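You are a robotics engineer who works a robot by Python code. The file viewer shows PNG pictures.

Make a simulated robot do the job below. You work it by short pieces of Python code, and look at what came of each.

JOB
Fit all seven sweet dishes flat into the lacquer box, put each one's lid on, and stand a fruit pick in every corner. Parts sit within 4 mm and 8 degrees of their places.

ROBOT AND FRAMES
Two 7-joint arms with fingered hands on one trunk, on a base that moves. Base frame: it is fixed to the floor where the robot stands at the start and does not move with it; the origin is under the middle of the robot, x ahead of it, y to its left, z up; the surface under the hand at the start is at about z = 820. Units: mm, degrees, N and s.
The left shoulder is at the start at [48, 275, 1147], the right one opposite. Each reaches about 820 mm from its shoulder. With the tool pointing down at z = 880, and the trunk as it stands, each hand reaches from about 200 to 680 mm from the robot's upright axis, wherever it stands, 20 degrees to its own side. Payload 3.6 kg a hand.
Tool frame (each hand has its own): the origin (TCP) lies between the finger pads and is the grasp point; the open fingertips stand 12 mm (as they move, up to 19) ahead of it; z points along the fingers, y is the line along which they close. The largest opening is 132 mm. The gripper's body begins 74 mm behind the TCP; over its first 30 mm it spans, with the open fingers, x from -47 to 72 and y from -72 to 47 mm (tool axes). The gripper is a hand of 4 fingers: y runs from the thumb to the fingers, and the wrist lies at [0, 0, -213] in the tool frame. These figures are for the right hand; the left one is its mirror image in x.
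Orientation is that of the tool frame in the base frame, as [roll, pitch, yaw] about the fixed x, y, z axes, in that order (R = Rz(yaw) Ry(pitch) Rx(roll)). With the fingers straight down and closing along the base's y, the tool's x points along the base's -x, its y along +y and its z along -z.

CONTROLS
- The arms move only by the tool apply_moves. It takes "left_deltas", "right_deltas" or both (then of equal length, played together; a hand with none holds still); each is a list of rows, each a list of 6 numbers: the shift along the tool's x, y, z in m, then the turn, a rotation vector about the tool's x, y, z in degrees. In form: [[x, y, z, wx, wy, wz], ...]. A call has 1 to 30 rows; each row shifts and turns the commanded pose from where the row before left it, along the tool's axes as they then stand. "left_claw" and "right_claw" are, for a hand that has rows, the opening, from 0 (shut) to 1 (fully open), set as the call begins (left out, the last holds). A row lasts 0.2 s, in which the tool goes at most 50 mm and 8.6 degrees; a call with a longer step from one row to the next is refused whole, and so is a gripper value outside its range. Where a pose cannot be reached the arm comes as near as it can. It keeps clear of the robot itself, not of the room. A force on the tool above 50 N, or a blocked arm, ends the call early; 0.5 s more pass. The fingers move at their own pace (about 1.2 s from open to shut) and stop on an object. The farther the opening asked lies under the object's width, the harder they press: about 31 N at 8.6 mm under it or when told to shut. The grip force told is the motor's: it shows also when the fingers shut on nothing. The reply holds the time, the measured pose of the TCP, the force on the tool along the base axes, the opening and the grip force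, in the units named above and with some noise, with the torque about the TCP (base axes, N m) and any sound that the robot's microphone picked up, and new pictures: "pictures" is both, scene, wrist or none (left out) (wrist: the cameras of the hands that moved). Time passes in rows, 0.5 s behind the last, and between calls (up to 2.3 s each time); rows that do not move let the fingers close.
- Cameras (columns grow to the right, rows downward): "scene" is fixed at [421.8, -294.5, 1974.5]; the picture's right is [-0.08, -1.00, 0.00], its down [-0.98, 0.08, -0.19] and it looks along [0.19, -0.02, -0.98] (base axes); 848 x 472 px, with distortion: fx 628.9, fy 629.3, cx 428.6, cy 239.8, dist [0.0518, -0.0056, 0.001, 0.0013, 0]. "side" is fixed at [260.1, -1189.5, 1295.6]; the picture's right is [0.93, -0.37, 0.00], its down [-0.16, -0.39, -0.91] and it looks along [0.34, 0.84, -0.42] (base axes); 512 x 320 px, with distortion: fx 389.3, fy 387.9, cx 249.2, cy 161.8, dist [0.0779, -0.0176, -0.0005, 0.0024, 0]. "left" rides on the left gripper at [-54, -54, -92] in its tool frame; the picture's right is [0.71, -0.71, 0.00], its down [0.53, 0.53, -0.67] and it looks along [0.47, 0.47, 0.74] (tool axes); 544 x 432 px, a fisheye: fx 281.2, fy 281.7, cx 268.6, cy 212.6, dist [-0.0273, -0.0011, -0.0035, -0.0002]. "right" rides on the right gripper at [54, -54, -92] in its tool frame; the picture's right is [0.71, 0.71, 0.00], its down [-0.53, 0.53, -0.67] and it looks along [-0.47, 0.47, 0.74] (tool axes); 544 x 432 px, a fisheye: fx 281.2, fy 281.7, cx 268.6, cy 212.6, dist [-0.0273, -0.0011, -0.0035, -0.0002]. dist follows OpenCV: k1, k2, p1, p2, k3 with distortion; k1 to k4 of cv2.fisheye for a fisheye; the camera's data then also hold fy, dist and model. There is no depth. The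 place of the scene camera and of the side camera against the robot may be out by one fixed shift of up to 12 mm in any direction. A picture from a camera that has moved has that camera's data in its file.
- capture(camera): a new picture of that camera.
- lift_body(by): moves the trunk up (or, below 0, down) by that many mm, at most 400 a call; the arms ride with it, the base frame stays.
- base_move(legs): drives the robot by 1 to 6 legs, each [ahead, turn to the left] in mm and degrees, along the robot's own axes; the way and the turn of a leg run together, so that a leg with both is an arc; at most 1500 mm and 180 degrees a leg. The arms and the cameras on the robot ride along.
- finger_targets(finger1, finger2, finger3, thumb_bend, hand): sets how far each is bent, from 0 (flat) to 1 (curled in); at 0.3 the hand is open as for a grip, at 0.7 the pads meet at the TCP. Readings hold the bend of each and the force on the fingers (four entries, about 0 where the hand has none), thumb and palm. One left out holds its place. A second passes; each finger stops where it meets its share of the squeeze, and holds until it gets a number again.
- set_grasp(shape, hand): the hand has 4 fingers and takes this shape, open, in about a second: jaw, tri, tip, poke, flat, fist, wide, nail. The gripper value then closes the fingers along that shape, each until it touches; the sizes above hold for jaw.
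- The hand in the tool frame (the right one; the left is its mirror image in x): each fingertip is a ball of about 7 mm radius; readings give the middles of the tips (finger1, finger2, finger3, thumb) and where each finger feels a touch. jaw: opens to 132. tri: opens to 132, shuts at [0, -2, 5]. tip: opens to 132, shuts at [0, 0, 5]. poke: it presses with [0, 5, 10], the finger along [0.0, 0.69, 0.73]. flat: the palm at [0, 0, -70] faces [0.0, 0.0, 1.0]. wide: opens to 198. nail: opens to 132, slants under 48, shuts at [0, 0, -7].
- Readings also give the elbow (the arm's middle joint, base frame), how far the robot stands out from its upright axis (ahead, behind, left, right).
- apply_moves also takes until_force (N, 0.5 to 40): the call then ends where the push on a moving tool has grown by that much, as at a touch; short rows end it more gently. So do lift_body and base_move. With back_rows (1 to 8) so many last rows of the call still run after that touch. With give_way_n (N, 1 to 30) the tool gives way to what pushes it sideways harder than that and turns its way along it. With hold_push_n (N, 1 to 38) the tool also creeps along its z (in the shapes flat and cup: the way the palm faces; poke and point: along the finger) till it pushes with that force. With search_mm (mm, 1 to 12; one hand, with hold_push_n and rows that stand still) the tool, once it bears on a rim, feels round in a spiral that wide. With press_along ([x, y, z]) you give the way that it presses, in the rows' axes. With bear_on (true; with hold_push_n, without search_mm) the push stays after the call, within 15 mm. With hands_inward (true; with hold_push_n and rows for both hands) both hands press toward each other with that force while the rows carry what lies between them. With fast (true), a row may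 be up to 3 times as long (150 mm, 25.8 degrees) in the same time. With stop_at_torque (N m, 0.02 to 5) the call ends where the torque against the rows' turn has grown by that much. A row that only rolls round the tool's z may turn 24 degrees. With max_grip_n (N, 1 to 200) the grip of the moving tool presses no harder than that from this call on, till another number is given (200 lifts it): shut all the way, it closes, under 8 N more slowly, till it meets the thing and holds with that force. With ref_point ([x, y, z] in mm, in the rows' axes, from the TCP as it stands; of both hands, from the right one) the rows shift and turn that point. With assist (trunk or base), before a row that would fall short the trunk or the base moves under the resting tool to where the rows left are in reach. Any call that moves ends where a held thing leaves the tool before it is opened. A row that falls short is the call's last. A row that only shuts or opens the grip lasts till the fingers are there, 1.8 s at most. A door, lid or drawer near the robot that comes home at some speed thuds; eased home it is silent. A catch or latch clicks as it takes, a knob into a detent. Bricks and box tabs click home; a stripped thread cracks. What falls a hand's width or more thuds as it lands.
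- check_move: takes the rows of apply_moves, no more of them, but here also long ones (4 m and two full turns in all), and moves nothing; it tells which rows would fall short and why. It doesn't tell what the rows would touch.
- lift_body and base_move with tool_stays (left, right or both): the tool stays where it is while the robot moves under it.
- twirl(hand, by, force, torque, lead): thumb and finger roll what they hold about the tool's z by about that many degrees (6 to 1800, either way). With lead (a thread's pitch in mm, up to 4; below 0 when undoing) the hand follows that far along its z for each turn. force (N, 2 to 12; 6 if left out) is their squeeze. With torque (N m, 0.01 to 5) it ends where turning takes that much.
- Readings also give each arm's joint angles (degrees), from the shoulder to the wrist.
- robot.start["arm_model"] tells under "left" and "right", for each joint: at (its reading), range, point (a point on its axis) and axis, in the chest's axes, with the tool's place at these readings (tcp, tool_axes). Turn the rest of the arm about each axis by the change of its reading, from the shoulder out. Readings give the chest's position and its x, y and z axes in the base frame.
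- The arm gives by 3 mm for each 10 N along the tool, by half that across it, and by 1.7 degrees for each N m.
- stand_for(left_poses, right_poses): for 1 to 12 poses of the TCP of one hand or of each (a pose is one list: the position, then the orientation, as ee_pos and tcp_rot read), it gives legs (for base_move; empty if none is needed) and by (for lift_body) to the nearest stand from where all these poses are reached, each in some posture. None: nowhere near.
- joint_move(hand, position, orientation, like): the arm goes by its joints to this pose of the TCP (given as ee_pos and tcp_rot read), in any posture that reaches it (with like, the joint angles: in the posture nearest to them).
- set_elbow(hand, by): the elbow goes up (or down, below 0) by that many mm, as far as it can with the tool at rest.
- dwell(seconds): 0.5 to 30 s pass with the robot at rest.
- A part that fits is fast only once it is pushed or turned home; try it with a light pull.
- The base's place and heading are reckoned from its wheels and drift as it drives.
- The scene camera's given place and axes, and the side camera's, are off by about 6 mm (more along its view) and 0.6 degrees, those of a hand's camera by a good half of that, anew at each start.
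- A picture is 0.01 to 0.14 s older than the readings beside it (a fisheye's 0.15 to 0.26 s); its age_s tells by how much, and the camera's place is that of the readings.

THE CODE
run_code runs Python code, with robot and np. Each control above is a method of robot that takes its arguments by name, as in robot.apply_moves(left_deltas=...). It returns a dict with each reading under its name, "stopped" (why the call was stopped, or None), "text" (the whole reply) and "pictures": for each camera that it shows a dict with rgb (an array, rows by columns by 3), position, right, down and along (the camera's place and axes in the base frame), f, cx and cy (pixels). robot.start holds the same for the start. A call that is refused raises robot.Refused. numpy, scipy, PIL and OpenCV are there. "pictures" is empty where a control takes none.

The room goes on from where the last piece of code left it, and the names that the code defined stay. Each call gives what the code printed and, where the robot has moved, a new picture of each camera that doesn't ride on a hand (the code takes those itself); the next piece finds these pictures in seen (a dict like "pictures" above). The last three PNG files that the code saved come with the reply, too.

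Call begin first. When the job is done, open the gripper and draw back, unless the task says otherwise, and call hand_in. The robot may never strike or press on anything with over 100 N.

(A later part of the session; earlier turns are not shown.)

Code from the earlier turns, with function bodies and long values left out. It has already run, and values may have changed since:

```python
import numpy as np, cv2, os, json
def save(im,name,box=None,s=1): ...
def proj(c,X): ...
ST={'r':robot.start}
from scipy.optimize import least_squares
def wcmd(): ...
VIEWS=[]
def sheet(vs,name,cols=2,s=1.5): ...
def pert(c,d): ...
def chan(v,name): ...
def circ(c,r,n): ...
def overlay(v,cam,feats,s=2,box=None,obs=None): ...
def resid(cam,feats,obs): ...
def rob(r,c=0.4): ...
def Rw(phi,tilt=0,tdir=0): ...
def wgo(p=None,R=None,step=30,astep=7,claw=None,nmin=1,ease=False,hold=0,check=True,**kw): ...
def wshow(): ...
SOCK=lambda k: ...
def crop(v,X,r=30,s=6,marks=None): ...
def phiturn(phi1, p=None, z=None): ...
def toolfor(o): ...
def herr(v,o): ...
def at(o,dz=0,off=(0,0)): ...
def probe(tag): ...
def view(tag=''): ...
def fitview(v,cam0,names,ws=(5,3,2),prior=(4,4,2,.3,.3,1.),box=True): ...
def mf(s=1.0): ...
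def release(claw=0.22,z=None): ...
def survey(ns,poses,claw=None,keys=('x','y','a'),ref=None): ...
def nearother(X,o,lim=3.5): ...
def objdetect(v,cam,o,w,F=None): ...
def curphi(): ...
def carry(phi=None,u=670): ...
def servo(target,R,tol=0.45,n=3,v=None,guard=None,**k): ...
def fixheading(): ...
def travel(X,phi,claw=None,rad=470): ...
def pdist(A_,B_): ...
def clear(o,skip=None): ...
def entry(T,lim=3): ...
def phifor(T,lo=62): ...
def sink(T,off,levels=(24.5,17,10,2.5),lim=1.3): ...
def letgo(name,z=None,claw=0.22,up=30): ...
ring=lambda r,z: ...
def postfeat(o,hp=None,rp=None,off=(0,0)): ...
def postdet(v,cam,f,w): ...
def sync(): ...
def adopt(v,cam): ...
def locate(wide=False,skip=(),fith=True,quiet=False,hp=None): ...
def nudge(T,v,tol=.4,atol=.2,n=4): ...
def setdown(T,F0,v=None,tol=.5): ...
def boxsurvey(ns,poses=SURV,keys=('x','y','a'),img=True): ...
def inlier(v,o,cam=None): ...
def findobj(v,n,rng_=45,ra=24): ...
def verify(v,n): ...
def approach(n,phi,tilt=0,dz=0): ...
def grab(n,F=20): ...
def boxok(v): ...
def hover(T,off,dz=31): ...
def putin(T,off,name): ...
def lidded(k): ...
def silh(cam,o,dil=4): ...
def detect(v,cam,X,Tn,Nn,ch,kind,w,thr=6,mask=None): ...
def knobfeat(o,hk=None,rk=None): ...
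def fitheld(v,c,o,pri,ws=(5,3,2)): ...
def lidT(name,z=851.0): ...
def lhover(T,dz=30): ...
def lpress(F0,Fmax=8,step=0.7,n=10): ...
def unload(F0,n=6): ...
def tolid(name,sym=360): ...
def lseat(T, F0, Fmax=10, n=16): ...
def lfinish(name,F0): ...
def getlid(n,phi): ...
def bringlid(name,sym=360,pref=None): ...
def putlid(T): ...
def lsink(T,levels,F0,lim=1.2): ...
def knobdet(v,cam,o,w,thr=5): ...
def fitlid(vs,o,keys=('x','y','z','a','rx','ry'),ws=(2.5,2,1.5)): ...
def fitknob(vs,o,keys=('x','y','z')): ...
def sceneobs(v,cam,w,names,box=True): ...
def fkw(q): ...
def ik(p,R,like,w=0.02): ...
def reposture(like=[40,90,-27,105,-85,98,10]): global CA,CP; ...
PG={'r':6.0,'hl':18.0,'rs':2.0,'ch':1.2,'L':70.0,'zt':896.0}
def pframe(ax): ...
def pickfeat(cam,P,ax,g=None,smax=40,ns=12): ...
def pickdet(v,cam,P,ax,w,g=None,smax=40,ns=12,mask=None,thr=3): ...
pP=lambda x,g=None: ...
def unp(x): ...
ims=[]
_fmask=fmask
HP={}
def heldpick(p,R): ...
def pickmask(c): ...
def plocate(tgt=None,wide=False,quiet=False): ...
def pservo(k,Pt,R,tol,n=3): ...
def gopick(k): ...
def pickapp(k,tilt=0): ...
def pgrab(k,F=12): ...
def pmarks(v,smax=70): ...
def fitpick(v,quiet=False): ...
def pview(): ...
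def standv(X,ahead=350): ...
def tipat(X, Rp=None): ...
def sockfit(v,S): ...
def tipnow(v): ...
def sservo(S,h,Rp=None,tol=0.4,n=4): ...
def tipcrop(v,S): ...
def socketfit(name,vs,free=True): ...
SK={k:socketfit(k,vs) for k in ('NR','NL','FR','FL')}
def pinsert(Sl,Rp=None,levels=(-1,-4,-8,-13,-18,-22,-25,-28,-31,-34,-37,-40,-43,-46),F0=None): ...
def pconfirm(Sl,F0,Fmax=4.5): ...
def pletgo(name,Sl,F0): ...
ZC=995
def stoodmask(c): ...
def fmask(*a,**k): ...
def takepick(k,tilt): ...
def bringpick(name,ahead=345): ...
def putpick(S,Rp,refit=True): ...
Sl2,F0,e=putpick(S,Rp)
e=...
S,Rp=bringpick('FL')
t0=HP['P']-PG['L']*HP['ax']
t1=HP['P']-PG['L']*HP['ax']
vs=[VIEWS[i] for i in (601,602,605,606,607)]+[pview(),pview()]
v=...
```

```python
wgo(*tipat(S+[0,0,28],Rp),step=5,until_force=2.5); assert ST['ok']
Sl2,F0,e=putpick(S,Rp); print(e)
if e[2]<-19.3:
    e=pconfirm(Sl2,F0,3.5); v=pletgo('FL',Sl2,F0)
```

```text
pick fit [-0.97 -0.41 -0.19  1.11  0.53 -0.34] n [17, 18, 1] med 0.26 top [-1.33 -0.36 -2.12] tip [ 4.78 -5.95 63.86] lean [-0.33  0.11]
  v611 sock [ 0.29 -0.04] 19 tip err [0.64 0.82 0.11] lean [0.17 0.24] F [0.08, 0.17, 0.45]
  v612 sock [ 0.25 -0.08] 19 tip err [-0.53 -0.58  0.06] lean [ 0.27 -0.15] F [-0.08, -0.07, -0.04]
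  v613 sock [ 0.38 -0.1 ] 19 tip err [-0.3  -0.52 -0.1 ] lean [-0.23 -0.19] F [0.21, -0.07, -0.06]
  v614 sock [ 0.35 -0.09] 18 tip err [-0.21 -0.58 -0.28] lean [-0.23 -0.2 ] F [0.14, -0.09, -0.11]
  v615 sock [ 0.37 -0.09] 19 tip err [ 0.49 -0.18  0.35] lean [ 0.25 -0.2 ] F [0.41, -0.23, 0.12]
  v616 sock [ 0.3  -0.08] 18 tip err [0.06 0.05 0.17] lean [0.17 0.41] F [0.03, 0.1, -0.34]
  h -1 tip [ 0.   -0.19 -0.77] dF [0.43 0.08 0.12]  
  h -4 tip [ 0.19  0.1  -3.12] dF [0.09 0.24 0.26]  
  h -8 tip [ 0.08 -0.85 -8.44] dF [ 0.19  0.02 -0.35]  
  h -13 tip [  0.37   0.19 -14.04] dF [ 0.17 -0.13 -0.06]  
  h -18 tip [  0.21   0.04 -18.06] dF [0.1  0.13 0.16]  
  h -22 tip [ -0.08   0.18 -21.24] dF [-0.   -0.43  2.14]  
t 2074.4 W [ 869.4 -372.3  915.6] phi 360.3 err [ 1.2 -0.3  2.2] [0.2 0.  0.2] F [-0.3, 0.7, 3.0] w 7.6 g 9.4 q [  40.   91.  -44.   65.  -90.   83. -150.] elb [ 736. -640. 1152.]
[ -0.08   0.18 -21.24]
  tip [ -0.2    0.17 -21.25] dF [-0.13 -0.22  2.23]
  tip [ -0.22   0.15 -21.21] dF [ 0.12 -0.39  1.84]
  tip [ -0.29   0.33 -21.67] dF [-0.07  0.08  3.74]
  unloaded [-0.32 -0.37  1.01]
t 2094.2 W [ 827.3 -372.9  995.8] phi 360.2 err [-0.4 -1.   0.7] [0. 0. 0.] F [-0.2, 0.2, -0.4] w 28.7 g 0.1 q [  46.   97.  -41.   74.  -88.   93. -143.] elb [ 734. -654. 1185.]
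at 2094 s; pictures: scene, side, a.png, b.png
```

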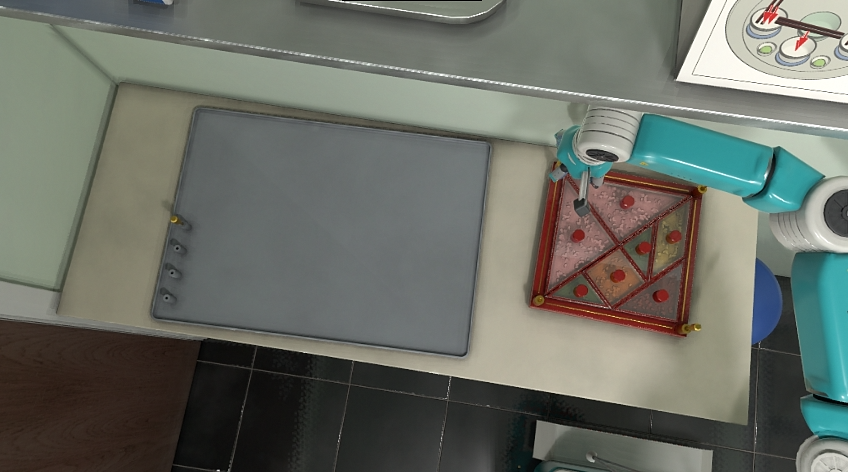

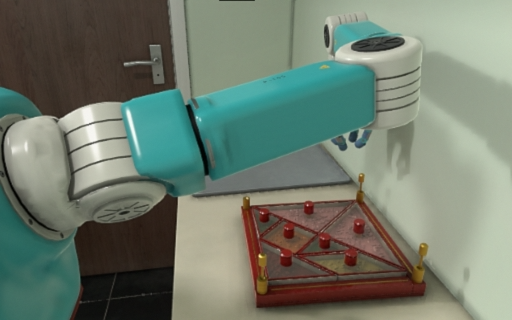

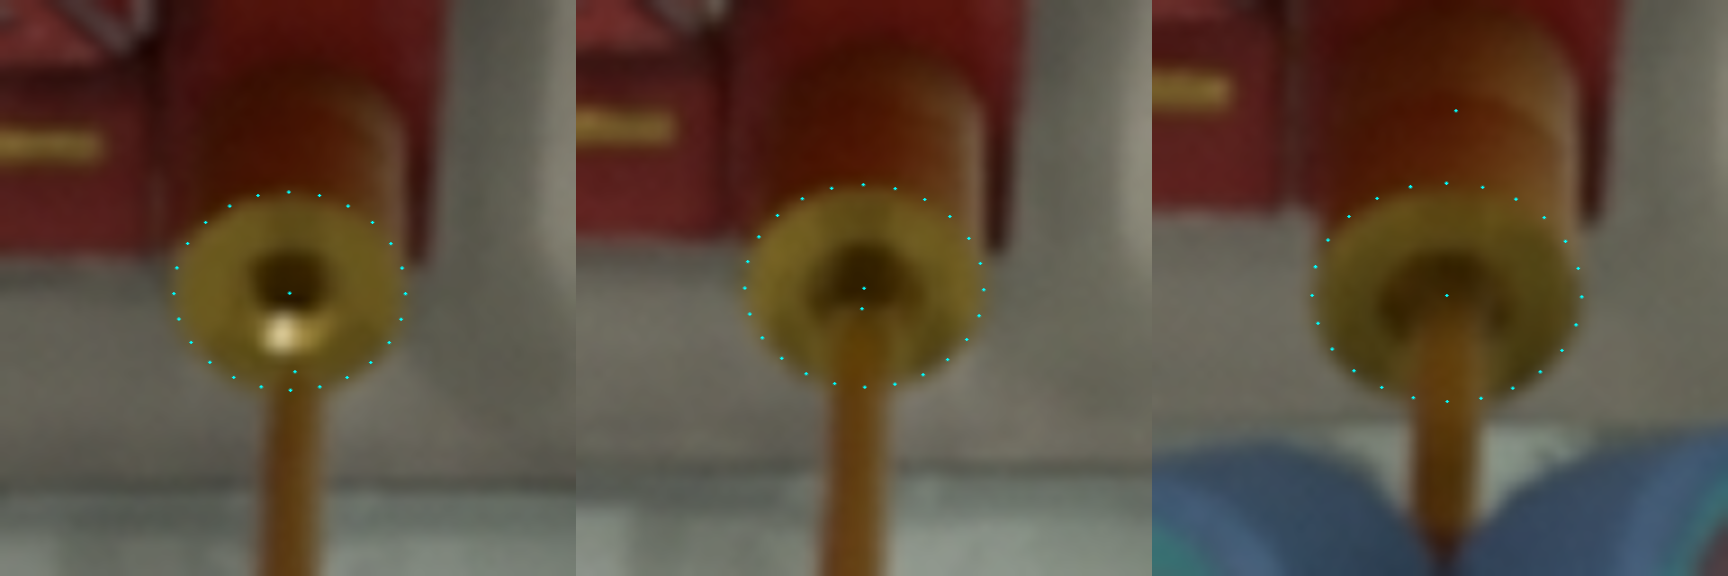

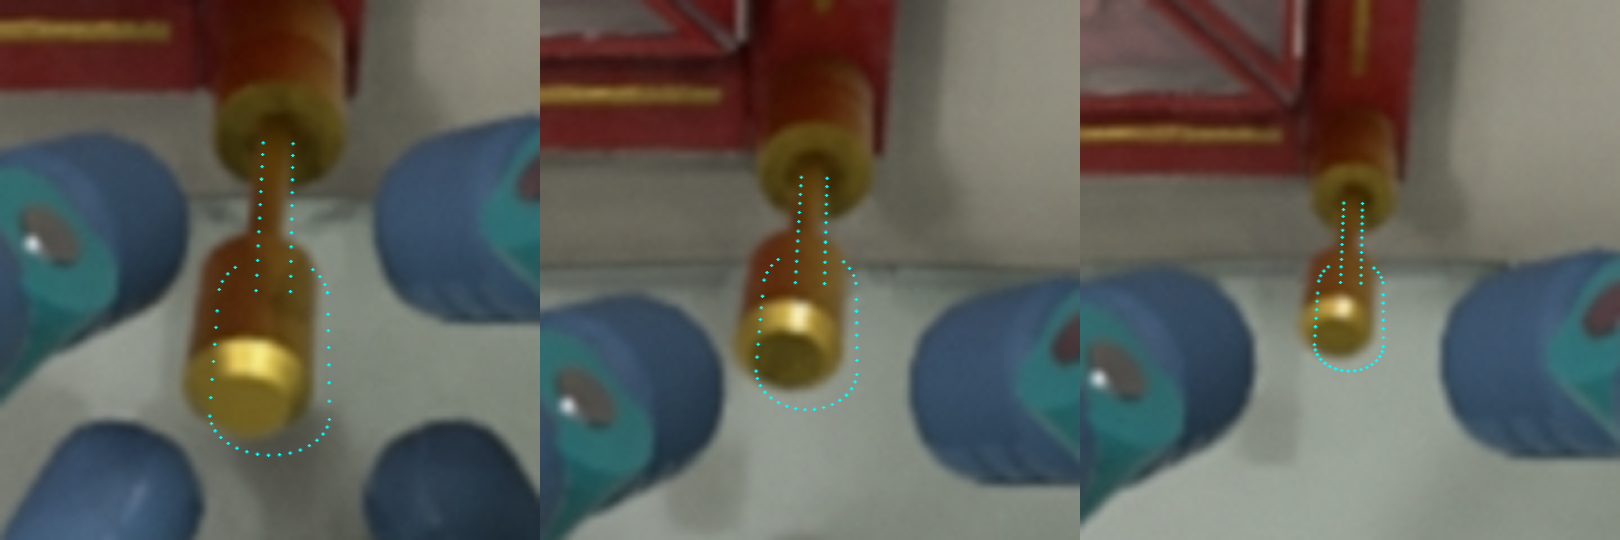

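```python
wgo((780,wcmd()[0][1],ZC),ease=True)
takepick(4,0)
S,Rp=bringpick('NL',370)
```

```text
v630 TCP [665.45 284.18 995.03] phi 359.94 lean [-0.06 -0.15] coarse (array([-2., -2.]), 26.8) d [-0.87  0.03 -0.12  0.  ] {4: (31, 32)}
v631 TCP [665.54 284.15 994.91] phi 359.93 lean [-0.06 -0.16] coarse None d [ 0.02  0.06 -0.15  0.  ] {4: (31, 31)}
[ 156.68 -160.33   89.63]
v632 TCP [654.54 290.46 943.34] phi 359.91 lean [-0.11 -0.13] coarse None d [ 0.51 -0.18 -0.19 -0.  ] {4: (45, 45)}
  servo [-0.18 -0.23 -0.09] [-0.3  -0.18  0.14] {4: (48, 49)}
  servo [-0.28 -0.34  0.77] [-0.31 -0.15  0.13] {4: (51, 51)}
F [ 0.07 -0.07 -0.04]
t 2116.4 W [653.6 290.2 894.1] phi 359.8 err [-0.4 -0.7  0.7] [ 0.1  0.1 -0.1] F [-0.1, -1.0, 0.2] w 28.7 g 0.0 q [  46.   81.  -43.   91.  -92.   88. -116.] elb [ 721.    9. 1119.]
grip 7.1 12.2 [10.2, 11.5, 10.7, 0.0, 11.4, 0.0] dF [-0.21  0.13  0.36]
  up 10 [-0.13 -0.11  0.39] 12.1
  up 12 [ 0.38 -0.06  0.18] 12.1
  up 14 [ 0.31  0.3  -0.05] 11.5
pick fit [ 0.47  0.44  0.02 -0.74  0.05  0.01] n [17, 18, 1] med 0.25 top [-0.03  0.19 -3.29] tip [ 0.06 -0.97 63.2 ] lean [0.71 0.81]
pick fit [ 0.49  0.43  0.02 -0.97  0.06  0.01] n [17, 18, 1] med 0.26 top [-0.05  0.2  -3.29] tip [ 0.22 -1.12 63.2 ] lean [0.92 0.79]
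t 2134.0 W [599.6 199.8 995. ] phi 359.9 err [-0.4 -0.2  0. ] [-0.4 -0.1 -0. ] F [0.0, 0.3, -0.4] w 7.1 g 11.8 q [  45.   99.  -34.  117.  -77.   92. -101.] elb [ 735.  -55. 1196.]
v643 TCP [ 668.13 -374.64  995.05] phi 360.27 lean [0.21 0.29] | coarse [223.1   7.    7.    0.  121.1] d [-0.02 -1.55 -0.7   0.14] n 157 med 0.16 sd [0.27 0.28 0.04]
[ 158.38 -770.48   90.16]
tool lean [0.97 0.63]
v644 TCP [ 614.51 -363.25  995.5 ] phi 359.71 lean [0.81 0.78] | d [-0.5   1.31 -0.73 -0.05] n 125 med 0.17 sd [0.32 0.31 0.04]
t 2143.2 W [ 614.1 -363.8  995.8] phi 359.7 err [-0.4 -0.6  0.4] [-0. -0. -0.] F [-0.2, 0.2, -0.7] w 7.2 g 12.0 q [  50.   90.  -36.  106.  -83.   98. -105.] elb [ 731. -629. 1168.]
v645 TCP [ 614.67 -363.32  972.96] phi 360.24 lean [1.38 0.84] | d [-0.91 -1.08 -0.6   0.03] n 155 med 0.20 sd [0.27 0.28 0.04]
t 2145.1 W [ 614.3 -363.4  974.1] phi 360.2 err [-0.2 -0.1  0.6] [ 0.1 -0.3  0.2] F [0.5, -0.9, -0.8] w 7.2 g 12.5 q [  48.   89.  -37.  107.  -85.   95. -105.] elb [ 730. -630. 1162.]
at 2145 s; pictures: scene, side, b.png, a.png
```

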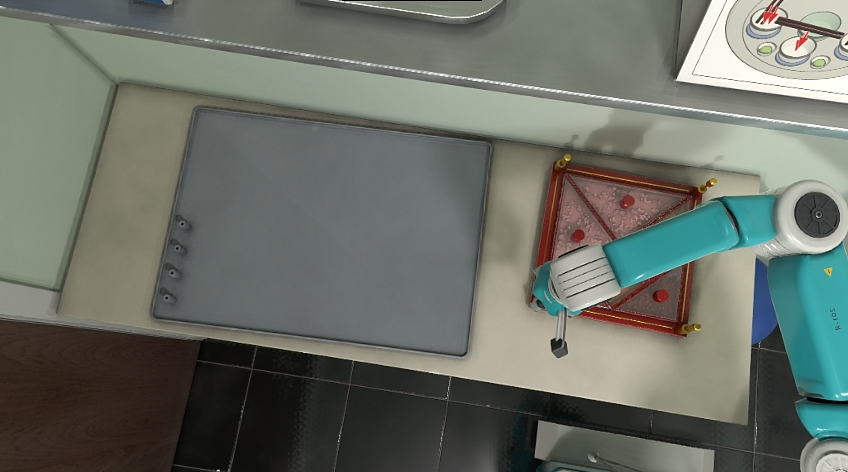

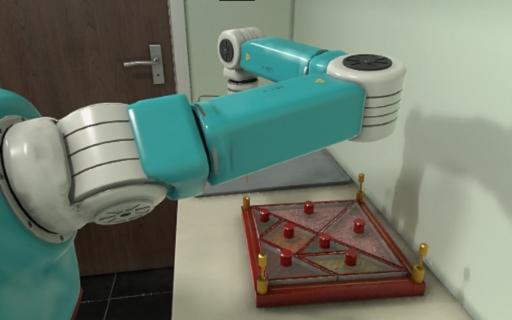

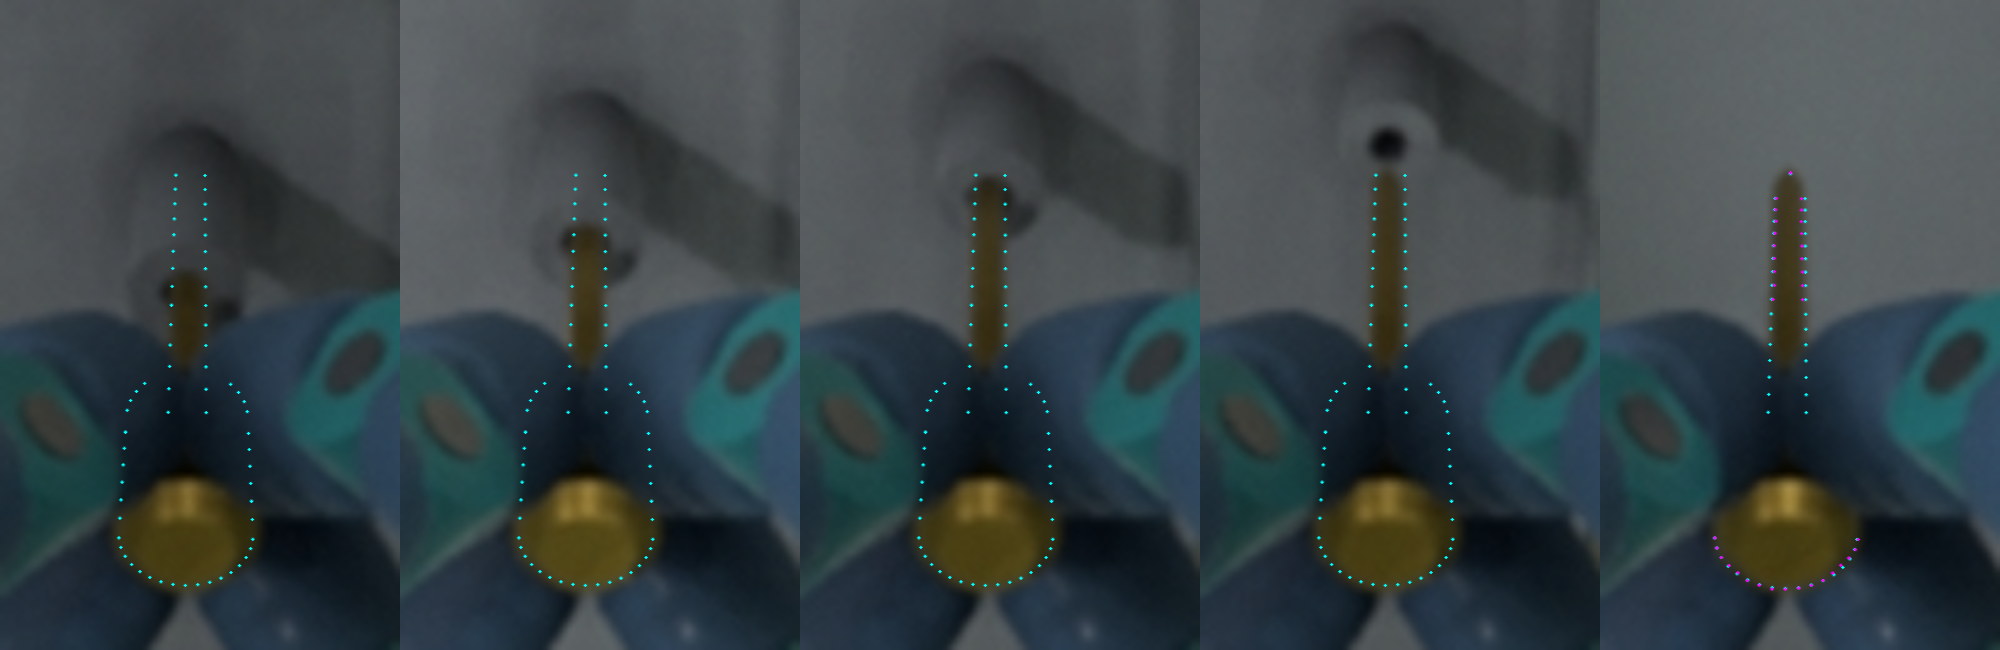

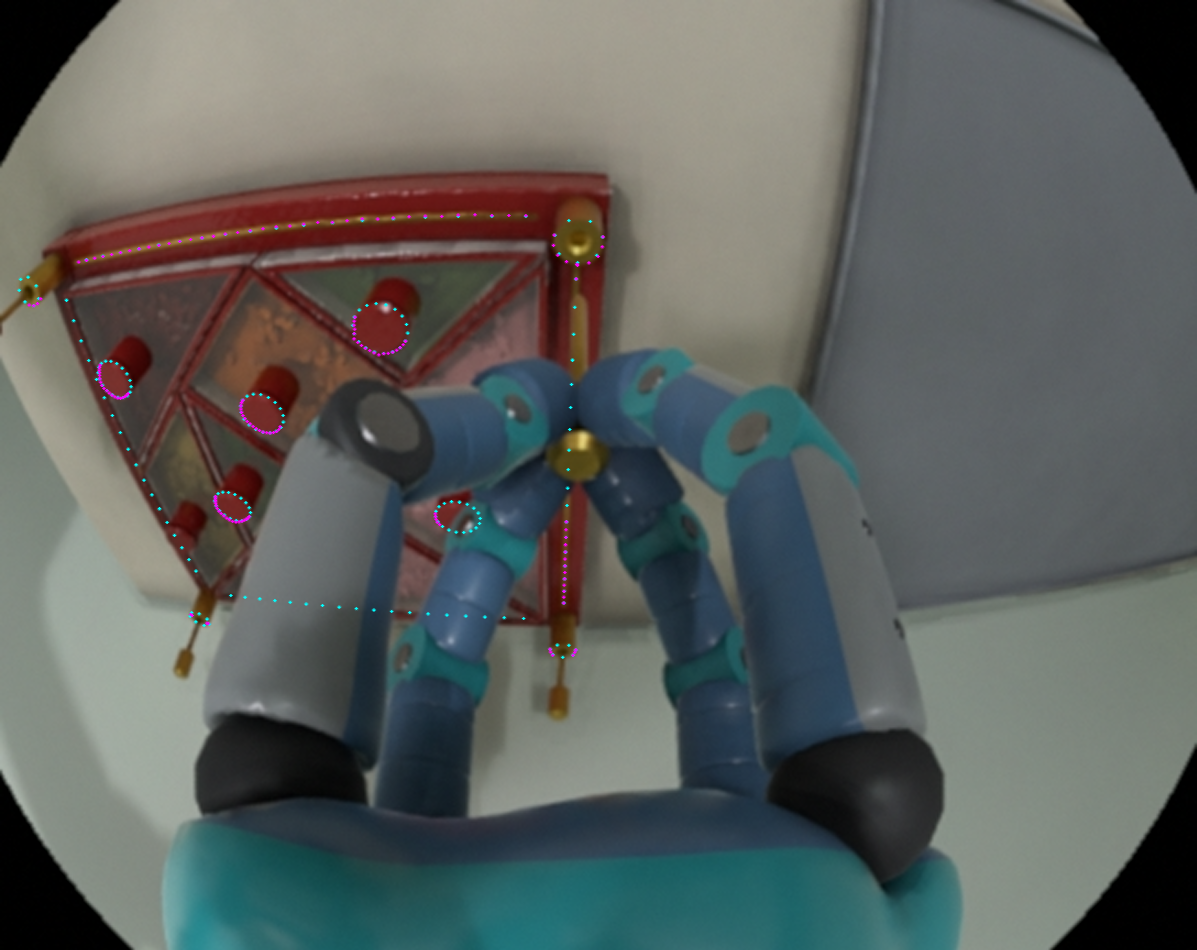

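```python
Sl2,F0,e=putpick(S,Rp,refit=False); print(e)
if e[2]<-19.3:
    e=pconfirm(Sl2,F0,3.5); v=pletgo('NL',Sl2,F0)
```

```text
v646 sock [1.29 0.01] 18 tip err [ 1.28  0.76 -0.08] lean [0.21 0.01] F [-0.12, -0.05, -0.01]
  v647 sock [1.43 0.09] 19 tip err [ 0.27 -0.22 -0.17] lean [0.15 0.03] F [-0.04, -0.05, -0.71]
  v648 sock [ 1.45 -0.05] 19 tip err [-0.66  0.18  0.02] lean [-0.31 -0.07] F [-0.28, -0.19, -0.27]
  v649 sock [1.45 0.02] 19 tip err [ 0.07 -0.37  0.05] lean [-0.32 -0.03] F [0.44, -0.06, -0.25]
  h -1 tip [-0.34 -0.08 -0.77] dF [-0.04 -0.53 -0.32]  
  h -4 tip [-0.09 -0.09 -4.08] dF [-0.25 -0.16 -0.35]  
  h -8 tip [ 0.12 -0.12 -8.47] dF [-0.42 -0.21 -0.21]  
  h -13 tip [  0.51   0.19 -11.92] dF [-0.31 -0.19  0.04]  
  h -18 tip [  0.91   0.16 -19.29] dF [-0.45 -0.33  0.16]  
STOPPED: stopped in row 3 (right hand): the force on the tool changed by as much as was asked; the commanded pose now lies on the row's line, as far along as the tool got
NOTE: stopped in row 3 (right hand): the force on the tool changed by as much as was asked; the commanded pose now lies on the row's line, as far along as the tool got
  h -22 tip [  0.16   0.41 -20.45] dF [-0.25 -0.31  2.78] STOP 
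t 2168.8 W [ 616.2 -363.6  913.7] phi 359.6 err [ 0.3 -0.7  0.2] [-0.2 -0.1 -0. ] F [-0.2, -0.2, 3.8] w 7.2 g 12.3 q [  42.   87.  -40.  107.  -90.   88. -104.] elb [ 733. -630. 1136.]
[  0.16   0.41 -20.45]
  tip [  0.11   0.36 -20.14] dF [-0.33 -0.32  2.41]
  tip [  0.13   0.36 -20.21] dF [-0.53 -0.72  2.81]
  tip [  0.14   0.19 -20.59] dF [-0.31 -0.24  3.55]
  unloaded [ 0.15 -0.29  1.94]
t 2186.1 W [ 614.1 -363.4  994.3] phi 359.6 err [-0.9 -0.1 -0.1] [-0.1 -0.1 -0.1] F [-0.7, -0.1, -0.4] w 28.5 g 0.1 q [  50.   90.  -36.  106.  -84.   98. -104.] elb [ 730. -627. 1168.]
at 2186 s; pictures: scene, side, a.png, b.png
```

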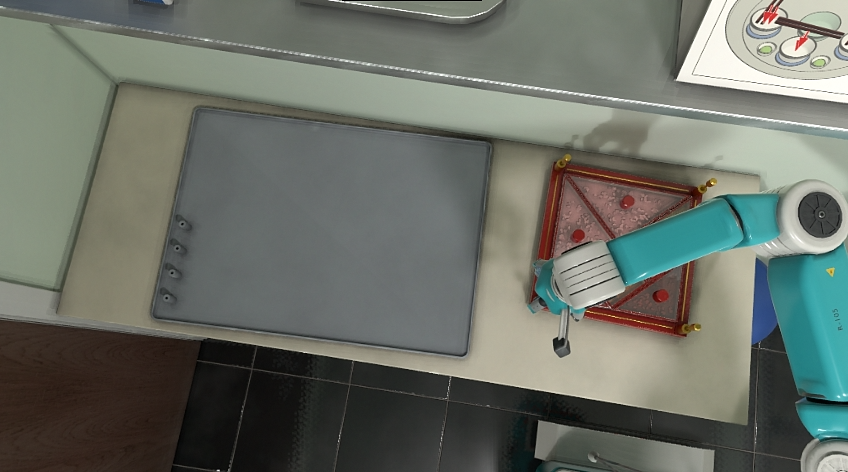

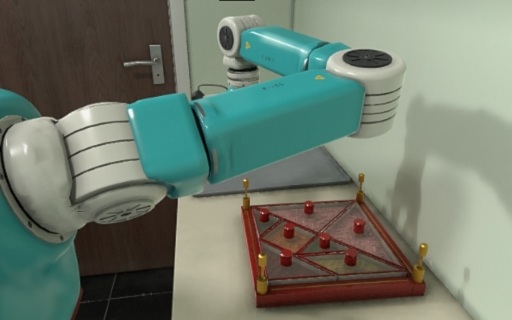

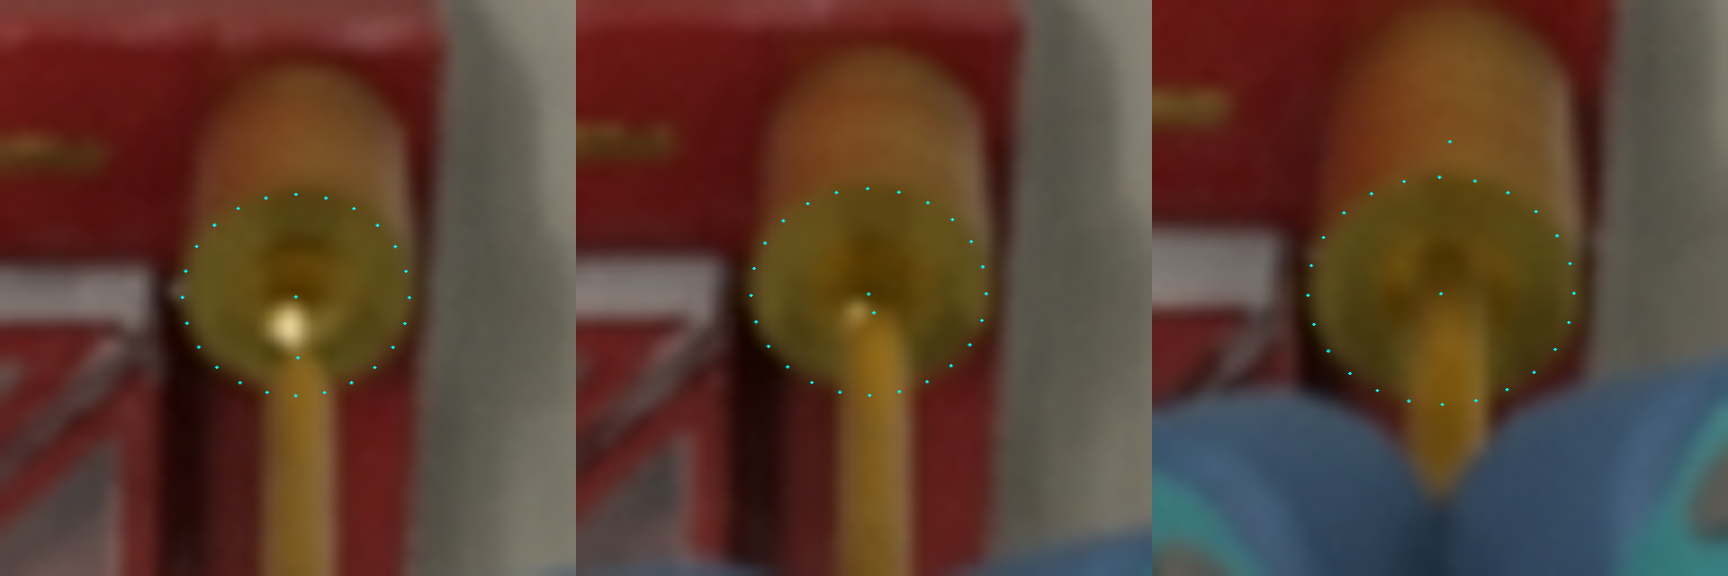

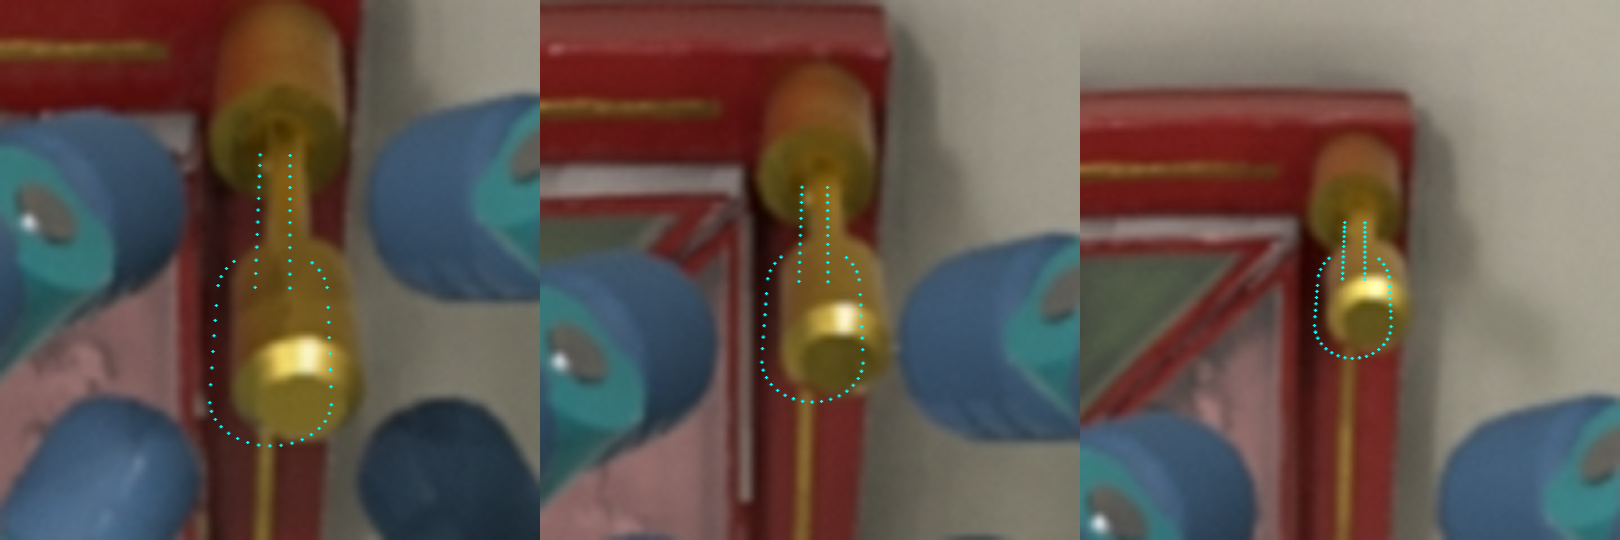

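```python
wgo(claw=0.6,hold=5); QV=[]
for p,ph in (((625,-365,990),350),((630,-385,990),280),((650,-365,990),200),((630,-370,990),120),((720,-370,990),200),((770,-360,995),320),((800,-375,990),360),((800,-385,990),395)):
    phiturn(ph,p); QV.append(locate(quiet=True)); assert ST['r']['right_elbow'][2]<1260
wshow()
def standfit(name,vs,show=False):
    S=SK[name][0]; vs=[v for v in vs if np.linalg.norm(v['cam']['position']-S)<300]; g={**PG,'r':5.85,'rs':1.9}; nv=len(vs)
    x=np.zeros(5+2*nv); fm=[_m(v) for v in vs]
    mk=lambda x:(S+[x[0],x[1],46+x[2]],np.array([x[0]-x[3],x[1]-x[4],46.]))
    cs=lambda x:[pert(v['cam'],[x[5+2*i],x[6+2*i],0,0,0,0]) for i,v in enumerate(vs)]
    sf=circ(S,8.05,40)+('Y','fall')
    for w in (6,4,2.5,2):
        OB=[]
        for v,c,m in zip(vs,cs(x),fm):
            O=pickdet(v,c,*mk(x),w,g,smax=40,mask=m,thr=4)
            sh=cv2.convexHull(proj(c,circ(S,9,20)[0]).astype(np.float32)); hd=cv2.convexHull(np.vstack([proj(c,circ(mk(x)[0]-s*mk(x)[1]/46,7,20)[0]) for s in (0,18)]+[proj(c,circ(S,2.8,8)[0])]).astype(np.float32))
            for o in O: o[2][:]&=np.array([cv2.pointPolygonTest(sh,tuple(map(float,q)),False)<0 for q in o[0]])
            q,n,ok,b=detect(v,c,*sf,min(w,3),thr=4,mask=m); d=c['position']-sf[0]; ok&=(d*sf[2]).sum(1)/np.linalg.norm(d[:,:2],axis=1)<0.15
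            ok&=np.array([cv2.pointPolygonTest(hd,tuple(map(float,y)),False)<0 for y in q]); OB.append(O+[(q,n,ok,b)])
        rs=lambda x:np.concatenate([resid(c,pickfeat(c,*mk(x),g,smax=40)+[sf],ob) for c,ob in zip(cs(x),OB)])
        x=least_squares(lambda x:np.r_[rob(rs(x),max(.4,w/5))/.4,x[:3]/6,x[3:5]/0.8,x[5:]/0.6],x).x
    P,a=mk(x); print(name,'top off socket axis',x[:2],'|%.2f|'%np.hypot(*x[:2]),'top z %.2f'%P[2],'at mouth',x[3:5],'lean %.2f deg'%np.degrees(np.arctan(np.hypot(*a[:2])/46)),'views',nv,'n',len(rs(x)),'med %.2f'%np.median(abs(rs(x))))
    return P,a/np.linalg.norm(a),[crop({**v,'cam':c},S+[0,0,25],r=40,s=4,marks=[f[0] for f in pickfeat(c,P,a,g)]+[sf[0]]) for v,c in zip(vs,cs(x))]
def _m(v):
    keep=ST['r']; ST['r']=v['r']
    try: return _fmask()
    finally: ST['r']=keep
ims=[]; SP={}
for nme in ('NL','FL'):
    P,a,im=standfit(nme,QV); SP[nme]=(P,a); ims+=im[:5]+[np.zeros_like(im[0])]*max(0,5-len(im))
sheet(ims,'b.png',cols=5,s=1)
```

```text
Traceback (most recent call last):
  File "code124", line 3, in <module>
    phiturn(ph,p); QV.append(locate(quiet=True)); assert ST['r']['right_elbow'][2]<1260
    ~~~~~~~^^^^^^
  File "code38", line 53, in phiturn
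    for i in range(1,n+1): wgo(p0+(p-p0)*i/n,Rw(f0+(phi1-f0)*i/n),ease=True,hold=1 if i==n else 0)
                           ~~~^^^^^^^^^^^^^^^^^^^^^^^^^^^^^^^^^^^^^^^^^^^^^^^^^^^^^^^^^^^^^^^^^^^^
  File "code26", line 17, in wgo
    if 'every row' not in t: raise RuntimeError(t)
                             ^^^^^^^^^^^^^^^^^^^^^
RuntimeError: right hand would fall short: row 5 (row 5: joint 7 at its end (1 is at the shoulder); short by 1.0 mm and 4.0 degrees; another posture of the arm reaches the last pose; with assist the robot looks for a place from which the rows are in reach)
at 2214 s; pictures: scene, side
```

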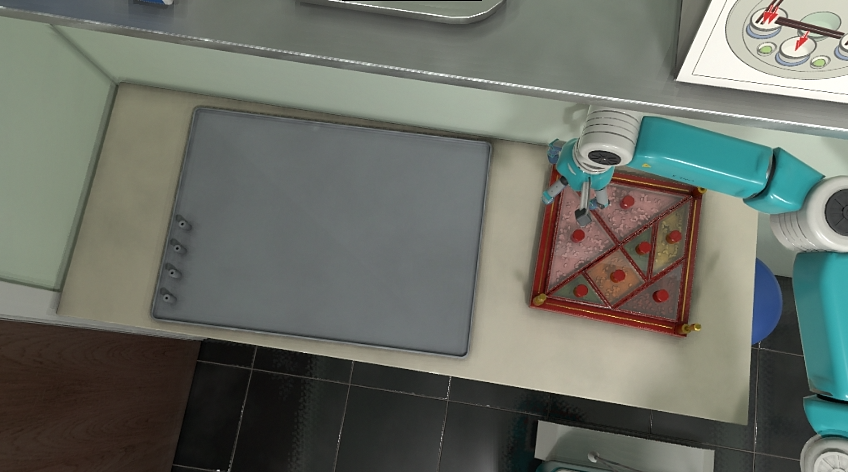

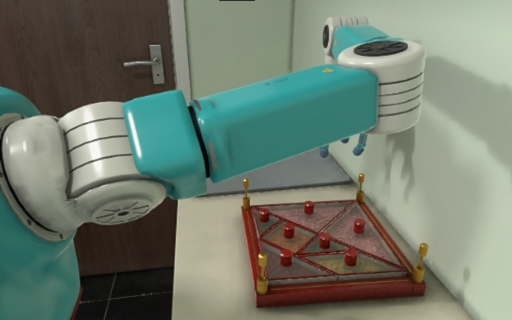

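```python
phiturn(380,(800,-400,990)); QV.append(locate(quiet=True)); phiturn(290,(815,-385,990)); QV.append(locate(quiet=True)); wshow()
def _m(v):
    keep=ST['r']; ST['r']=v['r']
    try: return _fmask()
    finally: ST['r']=keep
def standfit(name,vs):
    S=SK[name][0]; vs=[v for v in vs if np.linalg.norm(v['cam']['position']-S)<300]; g={**PG,'r':5.85,'rs':1.9}; nv=len(vs)
    x=np.zeros(5+2*nv); fm=[_m(v) for v in vs]
    mk=lambda x:(S+[x[0],x[1],46+x[2]],np.array([x[0]-x[3],x[1]-x[4],46.]))
    cs=lambda x:[pert(v['cam'],[x[5+2*i],x[6+2*i],0,0,0,0]) for i,v in enumerate(vs)]
    sf=circ(S,8.05,40)+('Y','fall')
    for w in (6,4,2.5,2):
        OB=[]
        for v,c,m in zip(vs,cs(x),fm):
            O=pickdet(v,c,*mk(x),w,g,smax=40,mask=m,thr=4)
            sh=cv2.convexHull(proj(c,circ(S,9,20)[0]).astype(np.float32)); hd=cv2.convexHull(np.vstack([proj(c,circ(mk(x)[0]-s*mk(x)[1]/46,7,20)[0]) for s in (0,18)]+[proj(c,circ(S,2.8,8)[0])]).astype(np.float32))
            for o in O: o[2][:]&=np.array([cv2.pointPolygonTest(sh,tuple(map(float,q)),False)<0 for q in o[0]])
            q,n,ok,b=detect(v,c,*sf,min(w,3),thr=4,mask=m); d=c['position']-sf[0]; ok&=(d*sf[2]).sum(1)/np.linalg.norm(d[:,:2],axis=1)<0.15
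            ok&=np.array([cv2.pointPolygonTest(hd,tuple(map(float,y)),False)<0 for y in q]); OB.append(O+[(q,n,ok,b)])
        rs=lambda x:np.concatenate([resid(c,pickfeat(c,*mk(x),g,smax=40)+[sf],ob) for c,ob in zip(cs(x),OB)])
        x=least_squares(lambda x:np.r_[rob(rs(x),max(.4,w/5))/.4,x[:3]/6,x[3:5]/0.8,x[5:]/0.6],x).x
    P,a=mk(x); print(name,'top off socket axis',x[:2],'|%.2f|'%np.hypot(*x[:2]),'top z %.2f'%P[2],'at mouth',x[3:5],'lean %.2f deg'%np.degrees(np.arctan(np.hypot(*a[:2])/46)),'views',nv,'n',len(rs(x)),'med %.2f'%np.median(abs(rs(x))))
    ims=[crop({**v,'cam':c},S+[0,0,25],r=40,s=4,marks=[f[0] for f in pickfeat(c,P,a,g)]+[sf[0]]) for v,c,ob in zip(vs,cs(x),OB) if sum(o[2].sum() for o in ob)>12]
    return P,a/np.linalg.norm(a),ims
ims=[]; SP={}
for nme in ('NL','FL'):
    P,a,im=standfit(nme,QV); SP[nme]=(P,a); ims+=im[:5]+[np.zeros_like(im[0])]*max(0,5-len(im))
sheet(ims,'b.png',cols=5,s=1)
```

```text
t 2221.0 W [ 814.  -386.   990.5] phi 290.3 err [-0.6 -1.   0.6] [-0.1 -0.   0.2] F [-0.8, 0.7, 0.1] w 78.5 g 0.1 q [ 42.  97. -38.  73. -81.  93. -75.] elb [ 736. -663. 1184.]
NL top off socket axis [0.02 2.28] |2.28| top z 916.37 at mouth [-0.88  0.87] lean 2.09 deg views 9 n 240 med 0.27
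FL top off socket axis [-3.13 -2.17] |3.81| top z 915.91 at mouth [ 0.12 -0.73] lean 4.42 deg views 7 n 173 med 0.18
at 2221 s; pictures: scene, side, b.png
```

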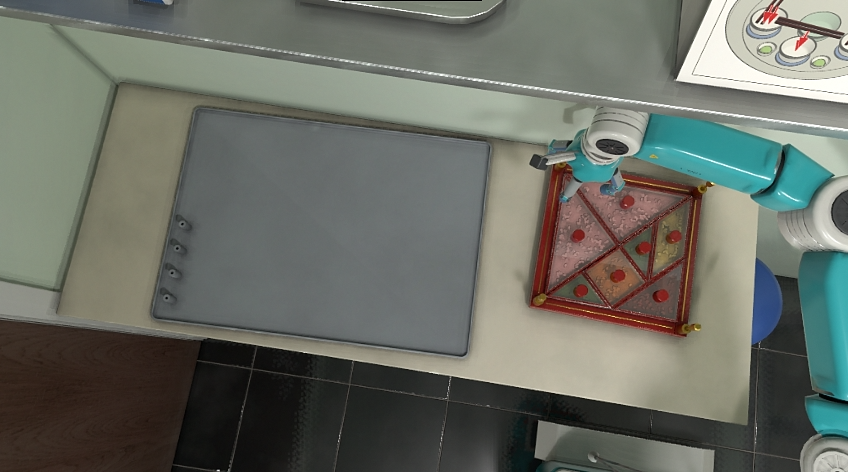

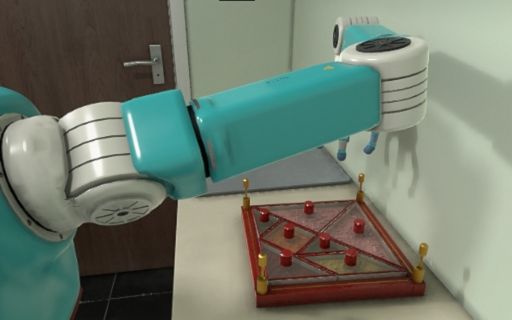

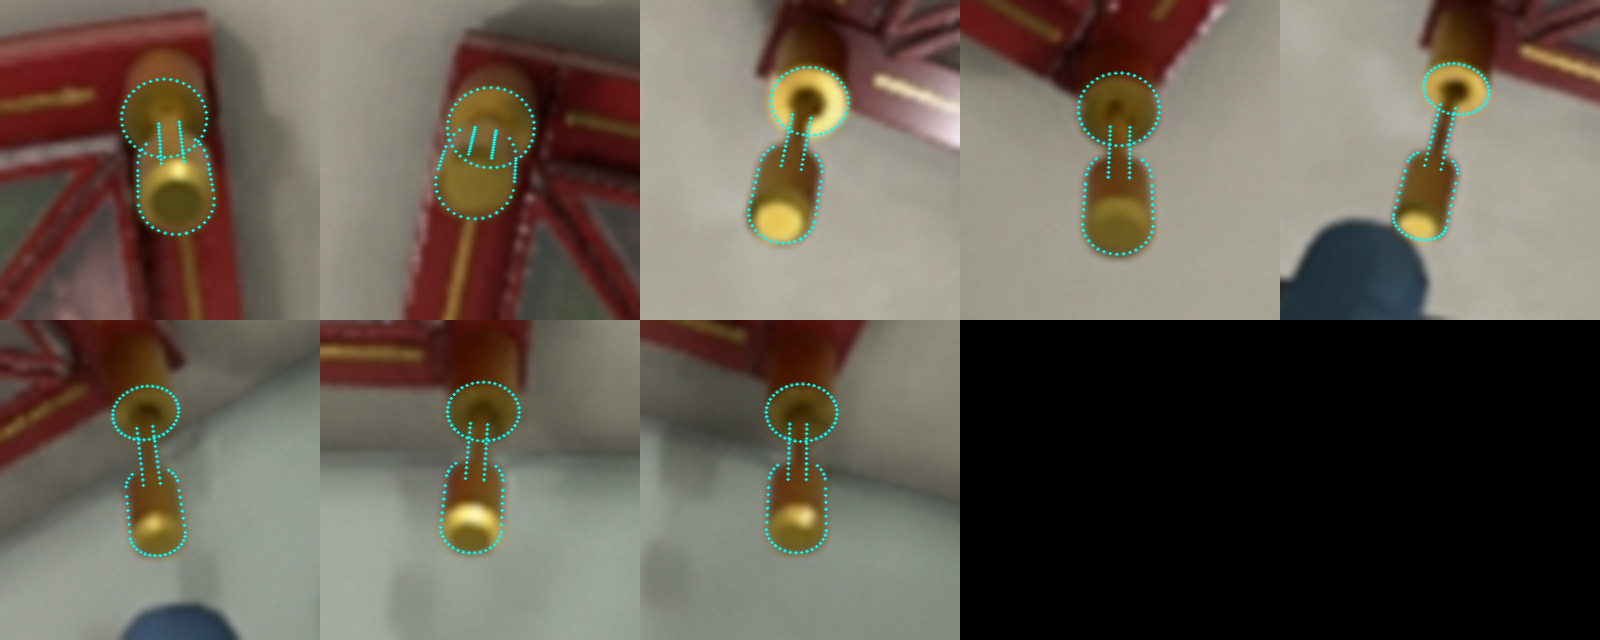

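```python
def straighten(name,tilt):
    S=np.array(SOCK(name)); R=Rw(360,tilt,0); tgt=lambda Sl,dz:Sl+[0,0,46-8.5+dz]-R.apply([0,0,5])
    p=tgt(S,0); phiturn(360,(min(p[0],800),p[1],ZC)); wgo(claw=0.22,hold=5); wgo((min(p[0],815),p[1],ZC),R,ease=True); v=locate(quiet=True)
    wgo(tgt(S,50),R,step=6,until_force=3); assert ST['ok']; v=locate(quiet=True); Sl,m=sockfit(v,S)
    for dz,tol in ((24,0.9),(0,0.4)):
        wgo(tgt(Sl,dz),R,step=4,until_force=2.5); assert ST['ok']
        for i in range(5):
            v=locate(quiet=True); Sl,m=sockfit(v,S); e=tgt(Sl,dz)-v['tool'][0]; print('  dz',dz,'sock',(Sl-S)[:2],m,'err',e)
            if i==4 or (np.linalg.norm(e[:2])<tol and abs(e[2])<1.2): break
            wgo(tgt(Sl,dz),R,hold=2,until_force=2.5)
    return v,Sl
def standcrop(v,Sl): return crop(v,Sl+[0,0,25],r=60,s=4,marks=[f[0] for f in pickfeat(v['cam'],Sl+[0,0,45.5],[0,0,1],{**PG,'r':5.85},smax=44)])
v0,Sl=straighten('FL',7); F0=mf()
wgo(claw=0.0,hold=9,max_grip_n=3); r=ST['r']; print(r['right_grip_width'],r['right_grip_force'],r['right_finger forces'],mf()-F0); v1=locate(quiet=True)
wgo(claw=0.22,hold=6); mf(1.0); v2=locate(quiet=True)
save(np.hstack([standcrop(v,Sl) for v in (v0,v1,v2)]),'b.png'); wshow()
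```

```text
dz 24 sock [ 0.15 -0.  ] 21 err [-0.59 -0.46  0.06]
  dz 0 sock [0.32 0.02] 21 err [-0.53 -0.59  0.02]
  dz 0 sock [ 0.28 -0.04] 21 err [-0.76 -0.17  0.9 ]
  dz 0 sock [ 0.36 -0.01] 21 err [0.09 0.38 0.6 ]
7.3 2.9 [2.9, 3.6, 3.1, 0.0, 3.2, 0.0] [0.35 0.18 0.32]
t 2248.7 W [ 868.  -374.   914.4] phi 359.8 err [-0.  -0.8  1.5] [-0.1  0.1 -0.1] F [-0.1, 0.0, -0.7] w 27.1 g 0.0 q [  38.   89.  -40.   63.  -92.   85. -150.] elb [ 736. -645. 1142.]
at 2249 s; pictures: scene, side, b.png
```

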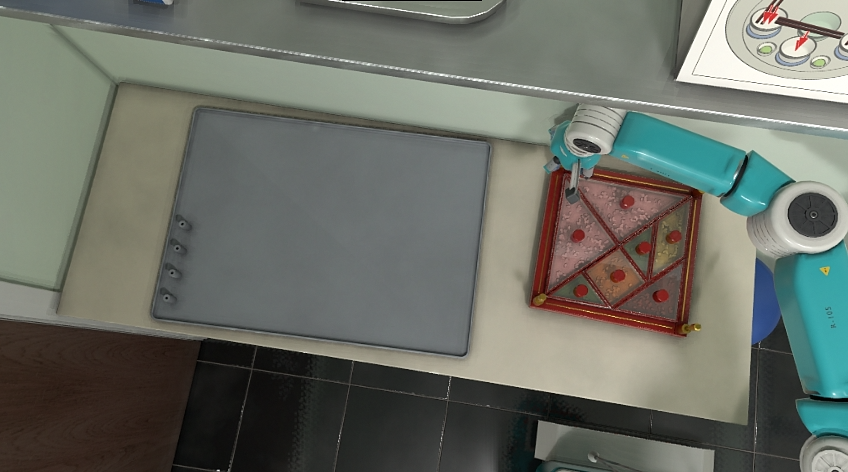

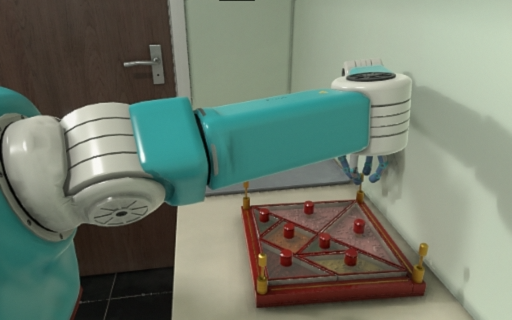

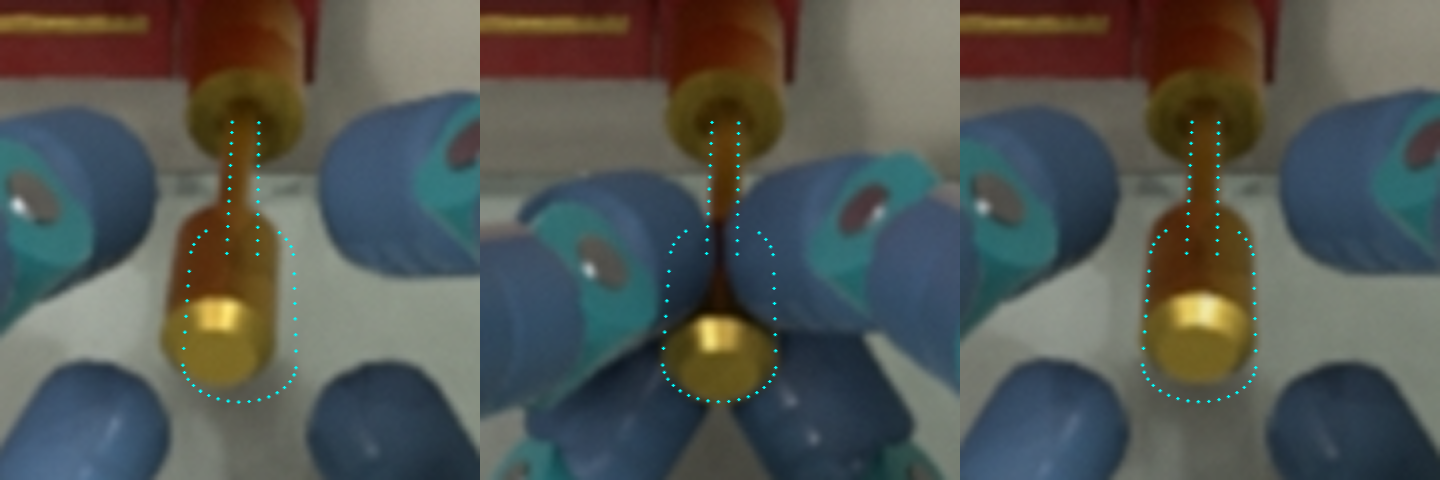

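```python
R=wcmd()[1]; p,_=wcmd(); wgo(p+[0.8,0,1.5],hold=2,until_force=2.5); v0=locate(quiet=True); Sl,m=sockfit(v0,np.array(SOCK('FL'))); print(v0['tool'][0]+v0['tool'][1].apply([0,0,5])-Sl)
wgo(claw=0.0,hold=12,max_grip_n=1.2); r=ST['r']; print(r['right_grip_width'],r['right_grip_force'],r['right_finger forces'],mf()-F0); v1=locate(quiet=True)
wgo(claw=0.22,hold=6); mf(1.0); v2=locate(quiet=True)
save(np.hstack([standcrop(v,Sl) for v in (v0,v1,v2)]),'b.png'); wshow()
```

```text
[ 0.64  0.03 38.41]
9.6 0.9 [1.0, 1.0, 1.2, 0.0, 0.7, 0.0] [ 0.41  0.18 -0.19]
t 2258.7 W [ 868.1 -374.3  915.7] phi 359.8 err [-0.6 -1.1  1.4] [-0.1  0.1 -0.1] F [0.6, -0.5, 0.5] w 29.5 g 0.0 q [  39.   89.  -40.   63.  -92.   85. -150.] elb [ 737. -640. 1143.]
at 2259 s; pictures: scene, side, b.png
```

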